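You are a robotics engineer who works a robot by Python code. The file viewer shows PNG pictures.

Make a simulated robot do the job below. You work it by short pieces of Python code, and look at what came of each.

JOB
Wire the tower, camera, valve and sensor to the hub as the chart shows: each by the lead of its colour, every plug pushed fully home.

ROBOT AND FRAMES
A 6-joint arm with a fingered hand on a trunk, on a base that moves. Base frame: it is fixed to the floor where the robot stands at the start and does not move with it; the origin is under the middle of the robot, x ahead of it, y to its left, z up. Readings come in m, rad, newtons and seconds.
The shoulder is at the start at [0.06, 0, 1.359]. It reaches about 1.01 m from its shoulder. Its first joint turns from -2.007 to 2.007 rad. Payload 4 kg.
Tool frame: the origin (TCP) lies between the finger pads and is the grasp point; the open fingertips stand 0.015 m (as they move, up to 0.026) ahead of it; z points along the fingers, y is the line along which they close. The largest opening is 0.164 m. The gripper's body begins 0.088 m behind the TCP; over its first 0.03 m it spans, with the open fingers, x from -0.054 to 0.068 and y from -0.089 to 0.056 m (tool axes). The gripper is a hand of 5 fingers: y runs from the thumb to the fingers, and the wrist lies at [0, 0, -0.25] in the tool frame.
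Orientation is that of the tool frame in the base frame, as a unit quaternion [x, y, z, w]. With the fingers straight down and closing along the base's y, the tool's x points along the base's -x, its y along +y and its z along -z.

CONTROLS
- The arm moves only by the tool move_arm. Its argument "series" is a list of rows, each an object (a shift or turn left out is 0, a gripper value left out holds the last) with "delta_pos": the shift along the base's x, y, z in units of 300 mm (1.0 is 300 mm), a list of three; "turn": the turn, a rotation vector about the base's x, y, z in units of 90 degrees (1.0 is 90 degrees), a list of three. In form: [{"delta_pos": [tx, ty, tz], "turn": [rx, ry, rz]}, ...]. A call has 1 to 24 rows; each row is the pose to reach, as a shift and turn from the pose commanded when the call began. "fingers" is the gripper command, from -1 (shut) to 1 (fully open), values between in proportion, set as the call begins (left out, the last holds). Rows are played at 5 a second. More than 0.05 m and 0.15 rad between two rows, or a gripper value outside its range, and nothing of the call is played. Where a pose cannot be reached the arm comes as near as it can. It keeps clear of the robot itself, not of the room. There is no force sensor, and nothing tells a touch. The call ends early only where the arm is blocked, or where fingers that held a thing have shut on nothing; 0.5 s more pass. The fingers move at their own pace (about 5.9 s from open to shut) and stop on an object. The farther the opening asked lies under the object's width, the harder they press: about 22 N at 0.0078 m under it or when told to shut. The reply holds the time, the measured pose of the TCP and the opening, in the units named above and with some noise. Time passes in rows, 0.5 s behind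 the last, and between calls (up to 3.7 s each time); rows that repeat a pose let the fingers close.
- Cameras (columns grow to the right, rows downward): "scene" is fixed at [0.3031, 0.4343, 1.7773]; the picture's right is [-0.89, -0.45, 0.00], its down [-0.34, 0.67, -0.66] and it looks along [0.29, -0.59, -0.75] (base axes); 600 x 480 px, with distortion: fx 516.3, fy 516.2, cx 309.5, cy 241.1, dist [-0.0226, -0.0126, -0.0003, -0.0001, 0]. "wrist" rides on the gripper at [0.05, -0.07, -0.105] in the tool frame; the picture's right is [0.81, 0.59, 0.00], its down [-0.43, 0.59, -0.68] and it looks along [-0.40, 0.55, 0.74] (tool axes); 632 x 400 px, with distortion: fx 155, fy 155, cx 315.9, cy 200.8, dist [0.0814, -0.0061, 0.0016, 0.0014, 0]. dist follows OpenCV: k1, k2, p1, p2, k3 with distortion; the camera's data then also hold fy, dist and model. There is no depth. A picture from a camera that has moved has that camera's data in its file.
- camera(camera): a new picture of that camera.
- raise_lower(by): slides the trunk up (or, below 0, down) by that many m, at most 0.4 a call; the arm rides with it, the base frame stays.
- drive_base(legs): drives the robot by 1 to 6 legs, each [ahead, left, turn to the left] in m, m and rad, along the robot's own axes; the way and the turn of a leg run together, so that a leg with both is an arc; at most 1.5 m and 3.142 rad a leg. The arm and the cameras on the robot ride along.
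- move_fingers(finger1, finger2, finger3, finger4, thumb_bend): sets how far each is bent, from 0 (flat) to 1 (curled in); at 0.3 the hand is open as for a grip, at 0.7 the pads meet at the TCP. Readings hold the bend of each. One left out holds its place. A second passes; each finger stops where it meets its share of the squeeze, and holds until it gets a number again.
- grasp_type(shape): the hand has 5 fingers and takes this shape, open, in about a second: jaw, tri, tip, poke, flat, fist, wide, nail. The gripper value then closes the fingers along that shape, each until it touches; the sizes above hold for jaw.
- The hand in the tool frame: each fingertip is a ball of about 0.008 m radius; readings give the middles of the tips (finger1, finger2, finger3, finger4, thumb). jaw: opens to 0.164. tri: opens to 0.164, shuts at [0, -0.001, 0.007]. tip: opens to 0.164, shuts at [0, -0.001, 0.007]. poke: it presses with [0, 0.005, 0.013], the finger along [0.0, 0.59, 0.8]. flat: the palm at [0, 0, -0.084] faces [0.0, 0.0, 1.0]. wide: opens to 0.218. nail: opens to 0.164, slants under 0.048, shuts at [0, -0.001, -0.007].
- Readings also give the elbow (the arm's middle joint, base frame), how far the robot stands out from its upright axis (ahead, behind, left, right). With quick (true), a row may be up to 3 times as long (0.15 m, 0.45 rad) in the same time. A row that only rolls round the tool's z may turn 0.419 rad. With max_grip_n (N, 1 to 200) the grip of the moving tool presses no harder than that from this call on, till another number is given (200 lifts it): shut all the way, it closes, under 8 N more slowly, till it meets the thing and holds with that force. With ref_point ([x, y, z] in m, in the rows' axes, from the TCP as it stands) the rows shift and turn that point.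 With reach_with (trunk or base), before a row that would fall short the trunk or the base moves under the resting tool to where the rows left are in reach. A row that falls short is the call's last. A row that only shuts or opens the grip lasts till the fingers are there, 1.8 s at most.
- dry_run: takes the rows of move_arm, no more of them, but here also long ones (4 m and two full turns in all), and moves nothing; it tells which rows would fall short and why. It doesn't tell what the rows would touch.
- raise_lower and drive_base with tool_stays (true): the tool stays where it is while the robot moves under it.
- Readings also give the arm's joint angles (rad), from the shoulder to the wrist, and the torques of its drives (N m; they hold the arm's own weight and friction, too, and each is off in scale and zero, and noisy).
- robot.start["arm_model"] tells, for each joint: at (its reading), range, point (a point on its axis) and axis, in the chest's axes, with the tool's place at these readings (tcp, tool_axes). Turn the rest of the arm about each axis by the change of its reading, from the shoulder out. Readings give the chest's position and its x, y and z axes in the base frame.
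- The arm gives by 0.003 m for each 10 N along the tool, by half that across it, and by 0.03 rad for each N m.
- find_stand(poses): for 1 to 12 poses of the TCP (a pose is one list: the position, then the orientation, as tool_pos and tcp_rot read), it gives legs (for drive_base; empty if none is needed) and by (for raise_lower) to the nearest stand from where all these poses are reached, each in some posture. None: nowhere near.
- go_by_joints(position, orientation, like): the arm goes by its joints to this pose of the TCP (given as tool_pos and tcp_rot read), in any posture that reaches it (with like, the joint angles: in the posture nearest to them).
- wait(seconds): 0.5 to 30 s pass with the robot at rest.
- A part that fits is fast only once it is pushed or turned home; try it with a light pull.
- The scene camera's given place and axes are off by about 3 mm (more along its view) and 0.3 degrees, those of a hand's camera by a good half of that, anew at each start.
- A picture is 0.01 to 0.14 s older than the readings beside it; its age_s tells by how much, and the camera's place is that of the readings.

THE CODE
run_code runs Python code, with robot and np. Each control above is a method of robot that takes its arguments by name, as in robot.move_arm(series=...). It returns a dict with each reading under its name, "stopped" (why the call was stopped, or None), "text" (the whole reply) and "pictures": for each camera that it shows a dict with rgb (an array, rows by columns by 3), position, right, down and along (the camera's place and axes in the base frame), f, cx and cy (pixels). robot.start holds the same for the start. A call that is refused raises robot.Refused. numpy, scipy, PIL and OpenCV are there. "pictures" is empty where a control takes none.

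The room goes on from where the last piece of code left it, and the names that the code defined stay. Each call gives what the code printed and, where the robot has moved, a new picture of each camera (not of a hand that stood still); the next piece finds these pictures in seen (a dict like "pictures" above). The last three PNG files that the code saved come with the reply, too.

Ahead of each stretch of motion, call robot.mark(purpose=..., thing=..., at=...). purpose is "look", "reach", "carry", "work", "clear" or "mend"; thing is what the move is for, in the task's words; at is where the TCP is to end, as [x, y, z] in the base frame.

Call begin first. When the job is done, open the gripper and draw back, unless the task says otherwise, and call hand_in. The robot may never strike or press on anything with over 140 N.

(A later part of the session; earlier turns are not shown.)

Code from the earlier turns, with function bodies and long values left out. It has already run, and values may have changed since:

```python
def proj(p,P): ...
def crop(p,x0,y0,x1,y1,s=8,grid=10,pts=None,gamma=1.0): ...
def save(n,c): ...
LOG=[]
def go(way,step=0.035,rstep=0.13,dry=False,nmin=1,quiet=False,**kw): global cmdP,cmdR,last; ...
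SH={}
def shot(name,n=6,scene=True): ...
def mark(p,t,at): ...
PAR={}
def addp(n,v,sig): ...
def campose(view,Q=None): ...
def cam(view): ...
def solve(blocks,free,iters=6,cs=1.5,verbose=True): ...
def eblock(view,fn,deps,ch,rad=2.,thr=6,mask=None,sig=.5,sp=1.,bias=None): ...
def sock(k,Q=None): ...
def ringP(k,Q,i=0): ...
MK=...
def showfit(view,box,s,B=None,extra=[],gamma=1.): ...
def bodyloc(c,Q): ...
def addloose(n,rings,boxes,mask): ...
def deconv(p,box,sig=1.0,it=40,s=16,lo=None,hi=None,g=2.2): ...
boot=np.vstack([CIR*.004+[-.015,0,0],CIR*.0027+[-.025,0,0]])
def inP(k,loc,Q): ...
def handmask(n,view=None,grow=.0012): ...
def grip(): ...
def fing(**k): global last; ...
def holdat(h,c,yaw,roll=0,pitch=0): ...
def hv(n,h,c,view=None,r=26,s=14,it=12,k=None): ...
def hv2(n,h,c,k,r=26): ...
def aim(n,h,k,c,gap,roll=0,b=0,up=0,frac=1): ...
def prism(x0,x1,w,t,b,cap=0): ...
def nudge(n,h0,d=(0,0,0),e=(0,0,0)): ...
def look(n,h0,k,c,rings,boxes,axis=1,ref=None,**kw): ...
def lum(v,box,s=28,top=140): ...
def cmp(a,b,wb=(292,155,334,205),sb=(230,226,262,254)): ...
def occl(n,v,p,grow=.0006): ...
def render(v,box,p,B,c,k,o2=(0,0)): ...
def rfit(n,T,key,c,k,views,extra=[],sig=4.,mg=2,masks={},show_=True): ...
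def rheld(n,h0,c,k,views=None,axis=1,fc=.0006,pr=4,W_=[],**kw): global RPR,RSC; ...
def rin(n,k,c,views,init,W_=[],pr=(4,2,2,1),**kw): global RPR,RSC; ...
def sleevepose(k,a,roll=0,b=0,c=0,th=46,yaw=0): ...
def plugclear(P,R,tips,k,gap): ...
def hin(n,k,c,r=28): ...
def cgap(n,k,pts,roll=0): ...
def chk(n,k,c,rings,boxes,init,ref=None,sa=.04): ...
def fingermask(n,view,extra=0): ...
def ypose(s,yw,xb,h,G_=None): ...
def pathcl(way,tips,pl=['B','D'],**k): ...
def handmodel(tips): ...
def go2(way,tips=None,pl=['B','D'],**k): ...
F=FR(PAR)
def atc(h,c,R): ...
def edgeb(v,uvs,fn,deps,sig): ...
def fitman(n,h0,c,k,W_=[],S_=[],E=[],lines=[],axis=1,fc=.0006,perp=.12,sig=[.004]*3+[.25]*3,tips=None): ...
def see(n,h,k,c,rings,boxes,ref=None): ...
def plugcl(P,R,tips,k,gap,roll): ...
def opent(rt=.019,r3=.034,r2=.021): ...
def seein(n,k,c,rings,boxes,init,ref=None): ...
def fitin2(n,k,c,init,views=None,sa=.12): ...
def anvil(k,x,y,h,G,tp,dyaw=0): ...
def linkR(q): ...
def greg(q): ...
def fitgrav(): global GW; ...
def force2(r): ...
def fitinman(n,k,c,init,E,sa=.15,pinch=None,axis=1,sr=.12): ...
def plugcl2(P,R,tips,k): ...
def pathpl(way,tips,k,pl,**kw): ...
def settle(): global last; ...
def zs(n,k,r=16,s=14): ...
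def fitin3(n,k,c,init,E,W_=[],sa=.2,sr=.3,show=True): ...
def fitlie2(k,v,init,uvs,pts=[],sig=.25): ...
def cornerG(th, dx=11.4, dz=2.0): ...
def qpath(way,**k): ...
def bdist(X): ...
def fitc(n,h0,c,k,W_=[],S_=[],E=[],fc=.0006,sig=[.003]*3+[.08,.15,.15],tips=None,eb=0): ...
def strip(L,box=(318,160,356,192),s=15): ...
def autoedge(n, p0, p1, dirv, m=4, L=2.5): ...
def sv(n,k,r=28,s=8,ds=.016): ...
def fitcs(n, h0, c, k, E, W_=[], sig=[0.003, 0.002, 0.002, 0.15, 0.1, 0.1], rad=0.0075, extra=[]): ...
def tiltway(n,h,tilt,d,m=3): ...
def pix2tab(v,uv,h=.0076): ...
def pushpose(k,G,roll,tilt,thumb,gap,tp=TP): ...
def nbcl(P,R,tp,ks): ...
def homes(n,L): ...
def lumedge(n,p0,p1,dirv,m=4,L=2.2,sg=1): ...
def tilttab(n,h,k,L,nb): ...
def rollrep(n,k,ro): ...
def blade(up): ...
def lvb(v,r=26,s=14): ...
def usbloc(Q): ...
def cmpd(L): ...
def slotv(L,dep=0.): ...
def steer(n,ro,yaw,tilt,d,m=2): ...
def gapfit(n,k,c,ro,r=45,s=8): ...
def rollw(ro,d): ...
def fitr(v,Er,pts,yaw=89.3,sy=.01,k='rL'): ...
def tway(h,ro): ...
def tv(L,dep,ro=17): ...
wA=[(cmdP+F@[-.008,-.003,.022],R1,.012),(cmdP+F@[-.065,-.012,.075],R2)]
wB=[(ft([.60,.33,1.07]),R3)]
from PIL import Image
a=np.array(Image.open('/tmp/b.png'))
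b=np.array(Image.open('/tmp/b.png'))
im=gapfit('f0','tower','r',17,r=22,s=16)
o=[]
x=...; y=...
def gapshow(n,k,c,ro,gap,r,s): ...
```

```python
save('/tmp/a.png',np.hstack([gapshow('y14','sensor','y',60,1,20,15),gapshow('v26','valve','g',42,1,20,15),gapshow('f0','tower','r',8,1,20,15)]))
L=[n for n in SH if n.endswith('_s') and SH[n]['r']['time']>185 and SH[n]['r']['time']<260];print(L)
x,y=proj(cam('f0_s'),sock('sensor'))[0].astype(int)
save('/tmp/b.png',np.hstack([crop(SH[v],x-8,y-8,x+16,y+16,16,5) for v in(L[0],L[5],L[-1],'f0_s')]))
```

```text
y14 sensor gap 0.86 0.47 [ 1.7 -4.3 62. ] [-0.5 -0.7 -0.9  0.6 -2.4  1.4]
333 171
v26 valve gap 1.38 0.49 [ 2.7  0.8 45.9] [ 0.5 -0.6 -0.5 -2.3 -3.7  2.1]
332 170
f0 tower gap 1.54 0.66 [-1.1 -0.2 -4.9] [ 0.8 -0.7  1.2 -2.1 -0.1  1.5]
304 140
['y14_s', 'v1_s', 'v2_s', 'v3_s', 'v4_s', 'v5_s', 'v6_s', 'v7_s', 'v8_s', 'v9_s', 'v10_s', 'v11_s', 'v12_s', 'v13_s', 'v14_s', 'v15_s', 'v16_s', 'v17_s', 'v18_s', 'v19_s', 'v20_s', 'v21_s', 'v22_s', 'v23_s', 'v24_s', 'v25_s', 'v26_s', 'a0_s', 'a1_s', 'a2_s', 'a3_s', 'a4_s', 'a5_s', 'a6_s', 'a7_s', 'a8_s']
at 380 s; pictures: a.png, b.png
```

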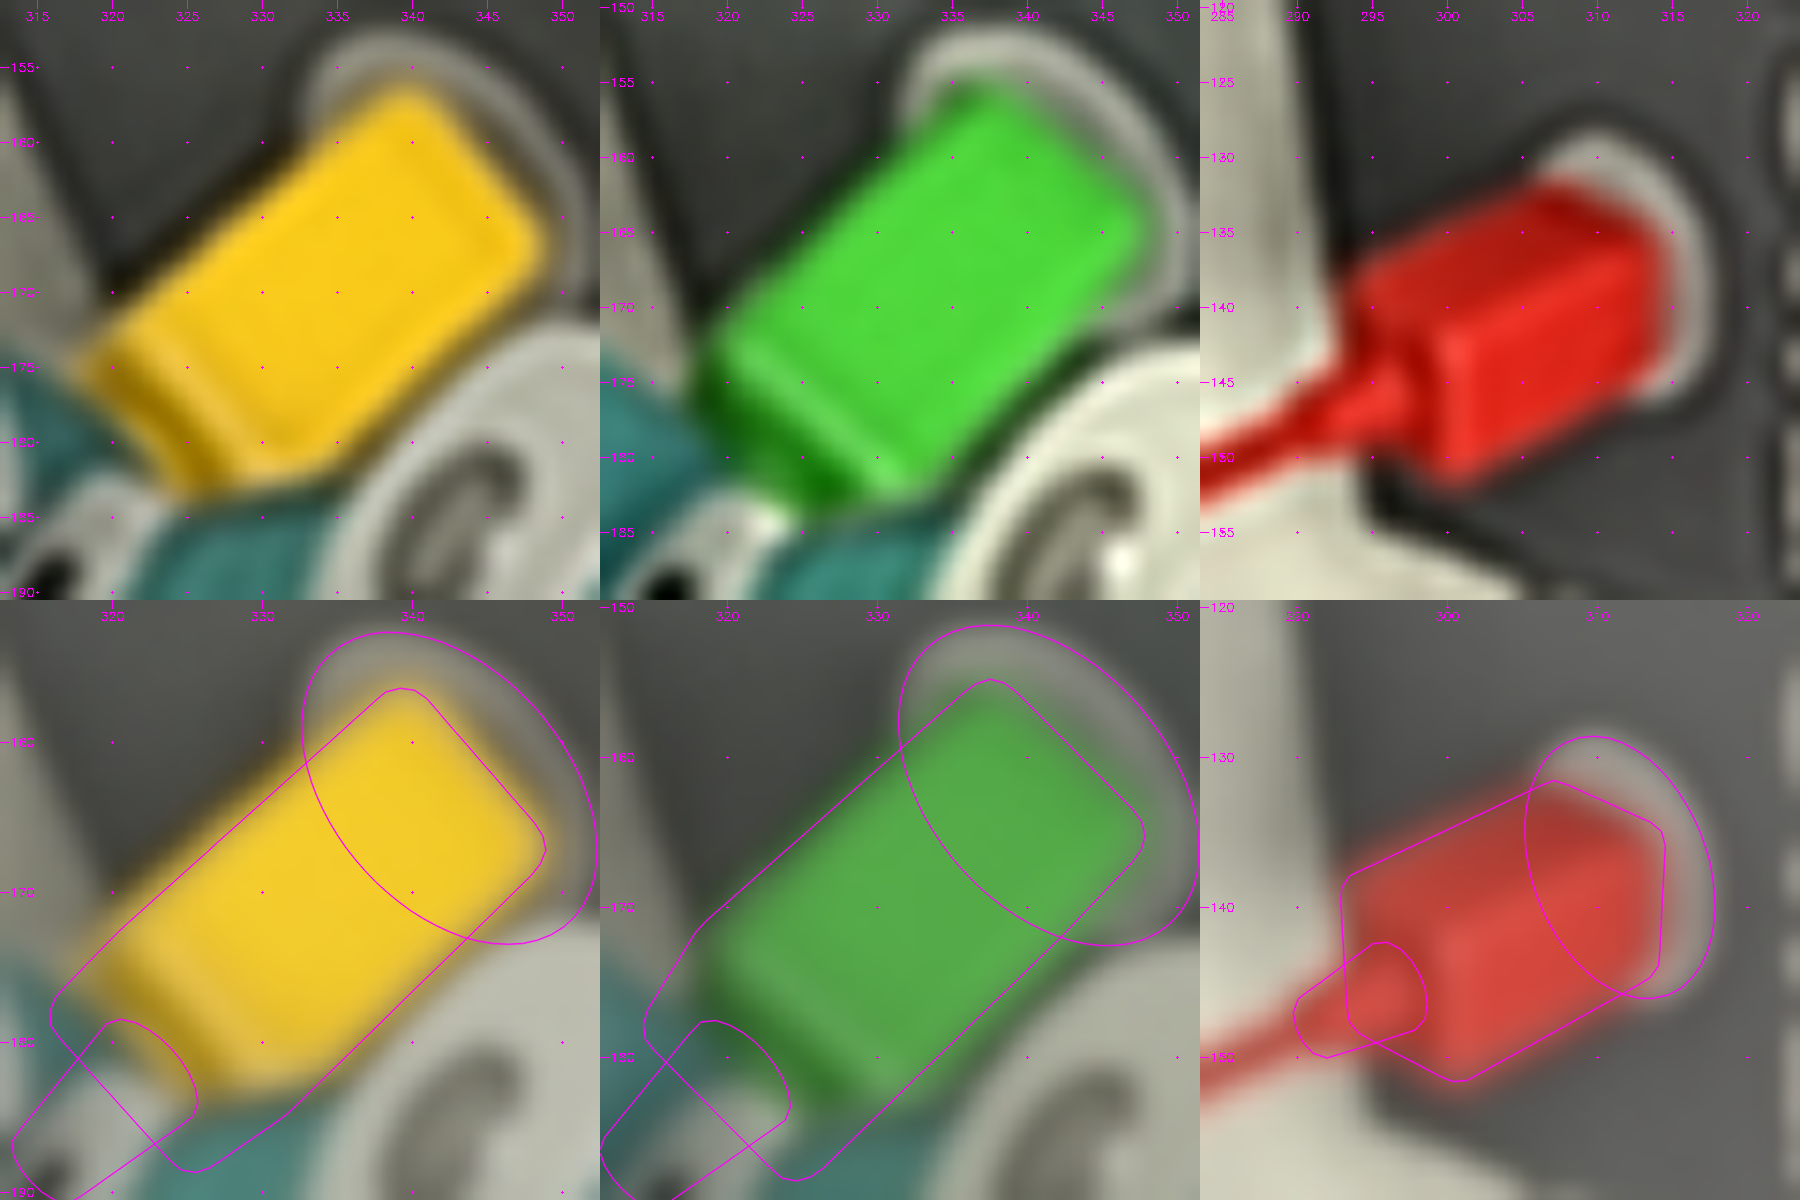

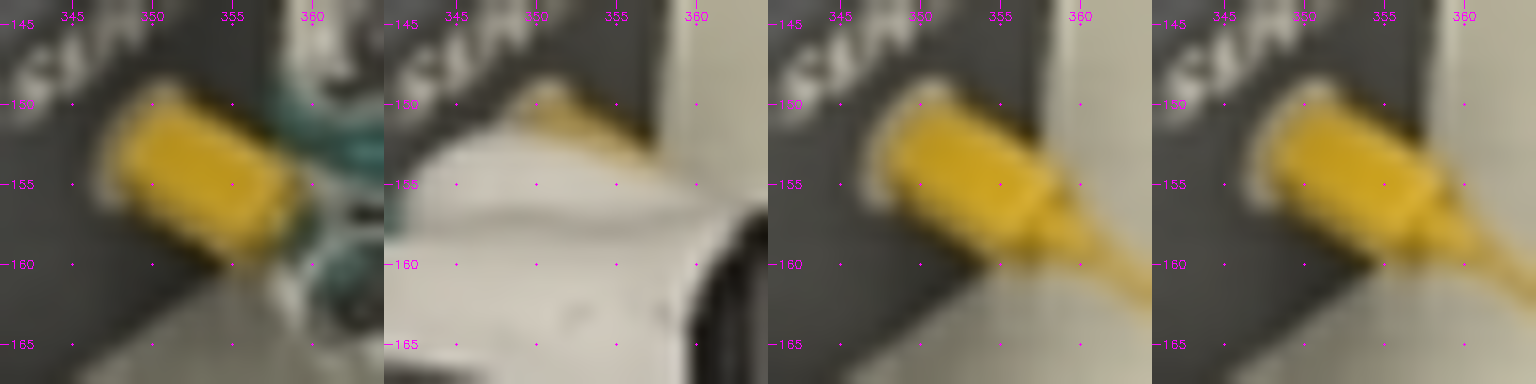

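```python
mark('clear','finished wiring',wB[-1][0])
r=go(wB,step=.014,rstep=.06,quiet=True,fingers=1.0)
r=robot.wait(seconds=3.0);last=r;LOG.append({k:v for k,v in r.items() if k!='pictures'});print(r['text'])
shot('f1',n=8)
homes('f1_s',[('tower','r',8),('camera','b',0),('valve','g',42),('sensor','y',60)]);a=np.array(Image.open('/tmp/b.png'))
homes('f1_s',[('A','y',8),('B','b',0),('C','r',31),('D','g',20)]);b=np.array(Image.open('/tmp/b.png'));save('/tmp/b.png',np.vstack([a,b]))
save('/tmp/a.png',np.hstack([robot.start['pictures']['scene']['rgb'],SH['f1_s']['rgb']]))
```

```text
rows 12 err mm uvz [-0.1  0.6 -1.3] mrad [ 1.5 -3.6 -2.6]
time: 385.4
tool_pos: [0.6676, 0.1511, 1.0688]
tcp_rot: [0.916, 0.265, 0.282, 0.101]
gripper_width: 0.1638
shape: jaw
bend: [0.3, 0.3, 0.29, 0.3, 0.3]
fingertips: [[0.0864, -0.028, 0.0071], [0.0536, 0.0727, 0.0073], [-0.0525, 0.073, 0.0072], [-0.0853, -0.0275, 0.0057], [-0.0004, -0.089, 0.0072]]
joint angles: [-0.353, -0.054, 0.0, 1.47, -0.251, 1.171, 1.391]
joint torques: [0.74, -10.97, 0.75, -10.57, -0.37, -0.58, 0.13]
elbow: [0.1551, 0.0217, 1.1739]
trunk travel left (down, up): [-0.348, 0.642]
robot x, y, heading: [0.0749, 0.0156, 0.001]
stands out: [0.677, 0.327, 0.308, 0.308]
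chest position: [0.0764, 0.0164, 0.8194]
chest axes: [[1.0, -0.0018, -0.0007], [0.0018, 1.0, -0.0012], [0.0007, 0.0012, 1.0]]
at 385 s; pictures: scene, wrist, b.png, a.png
```

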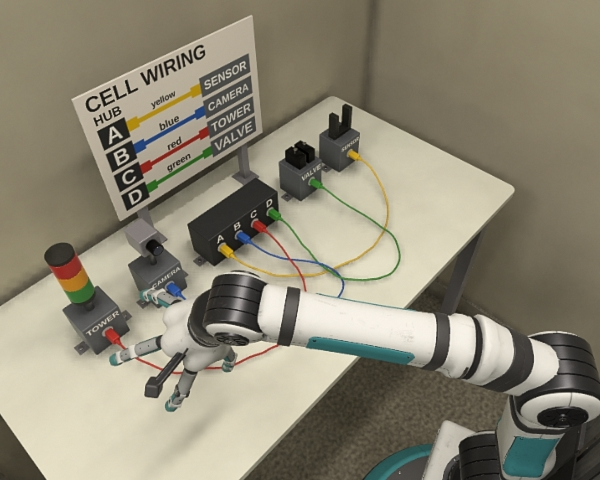

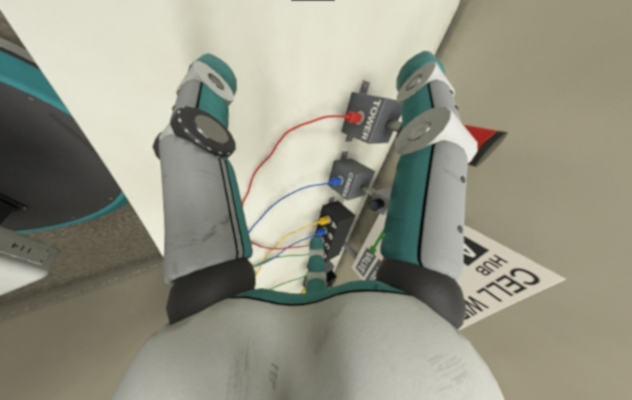

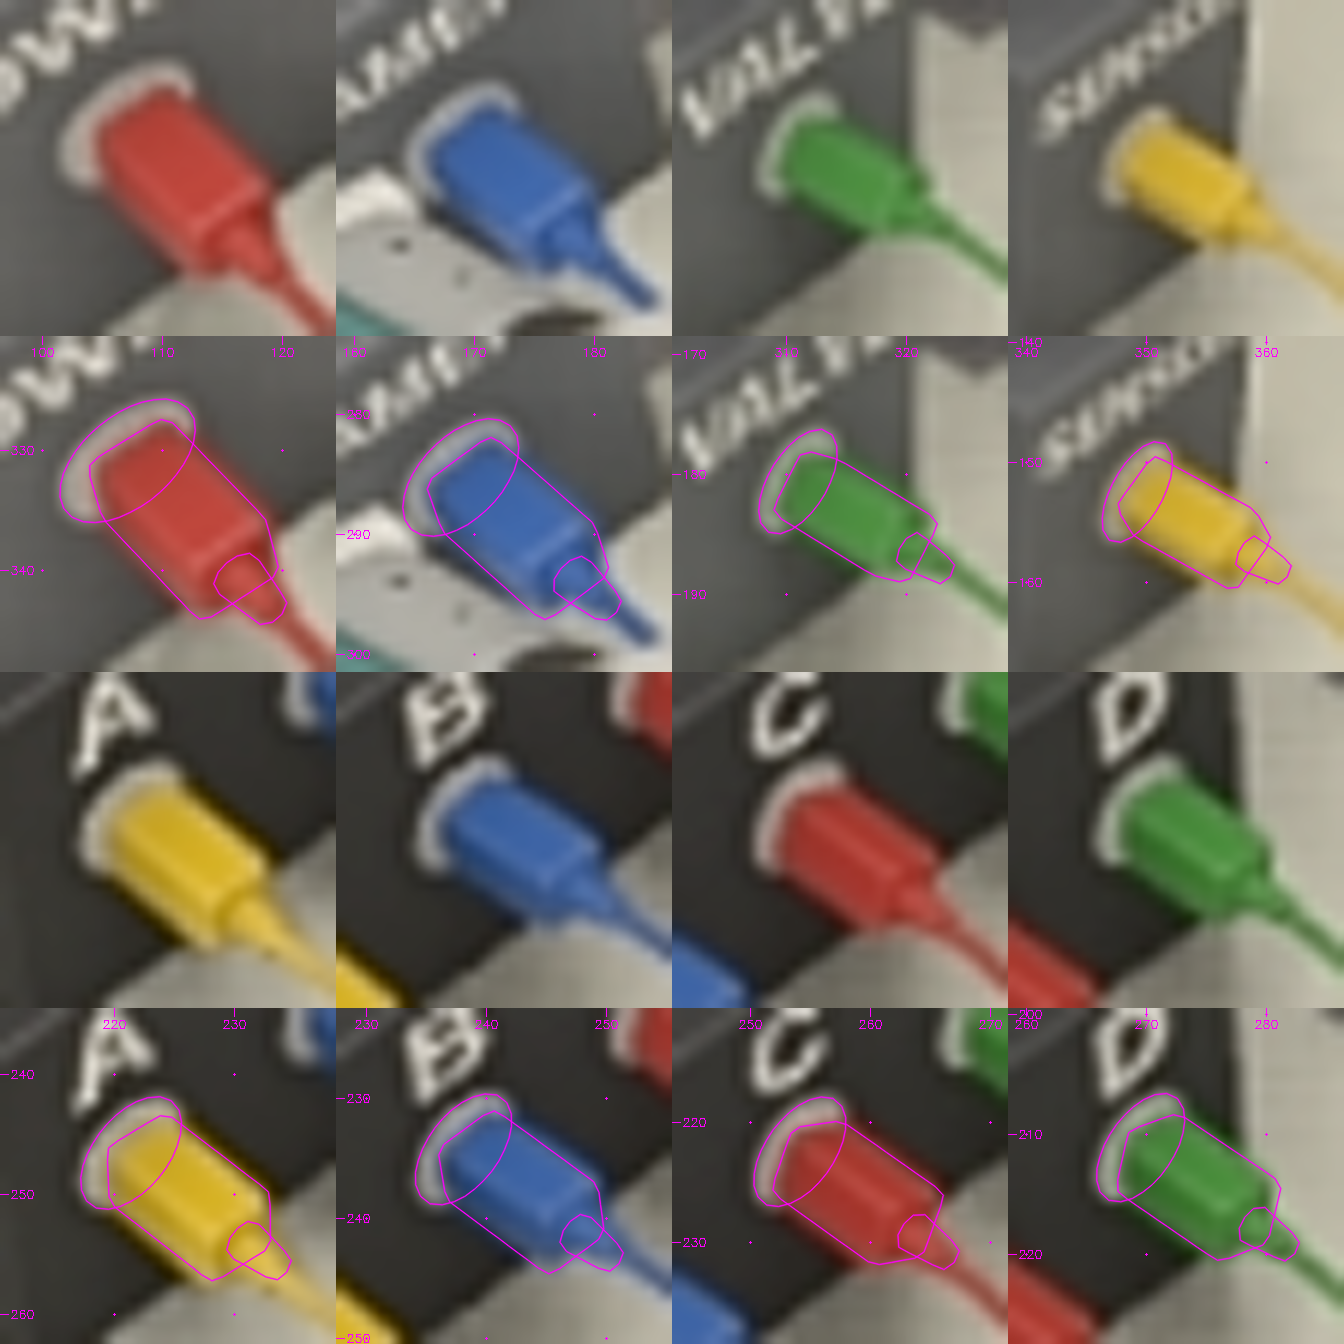

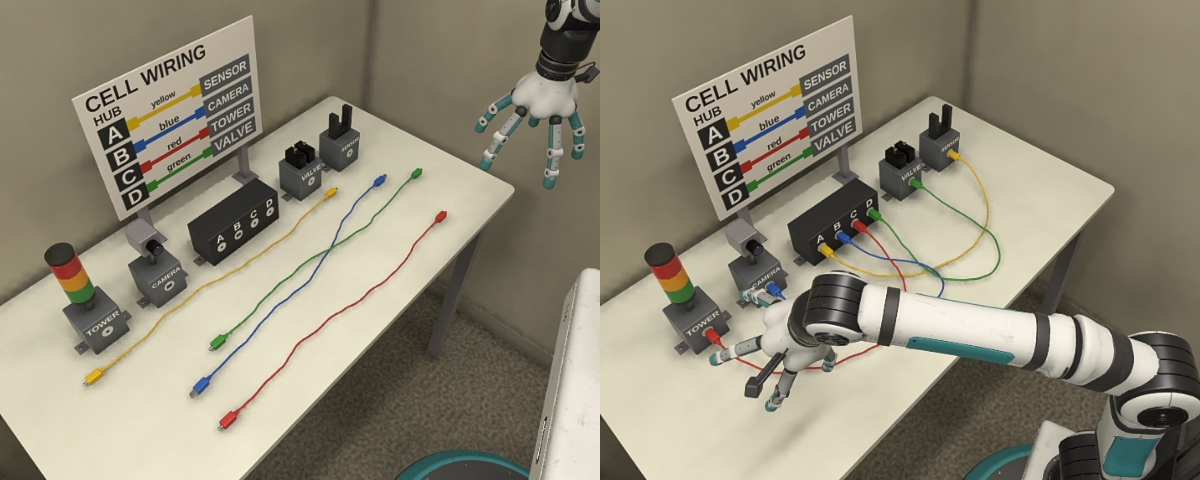

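Request:
hand_in()

```text
Handed in.
```

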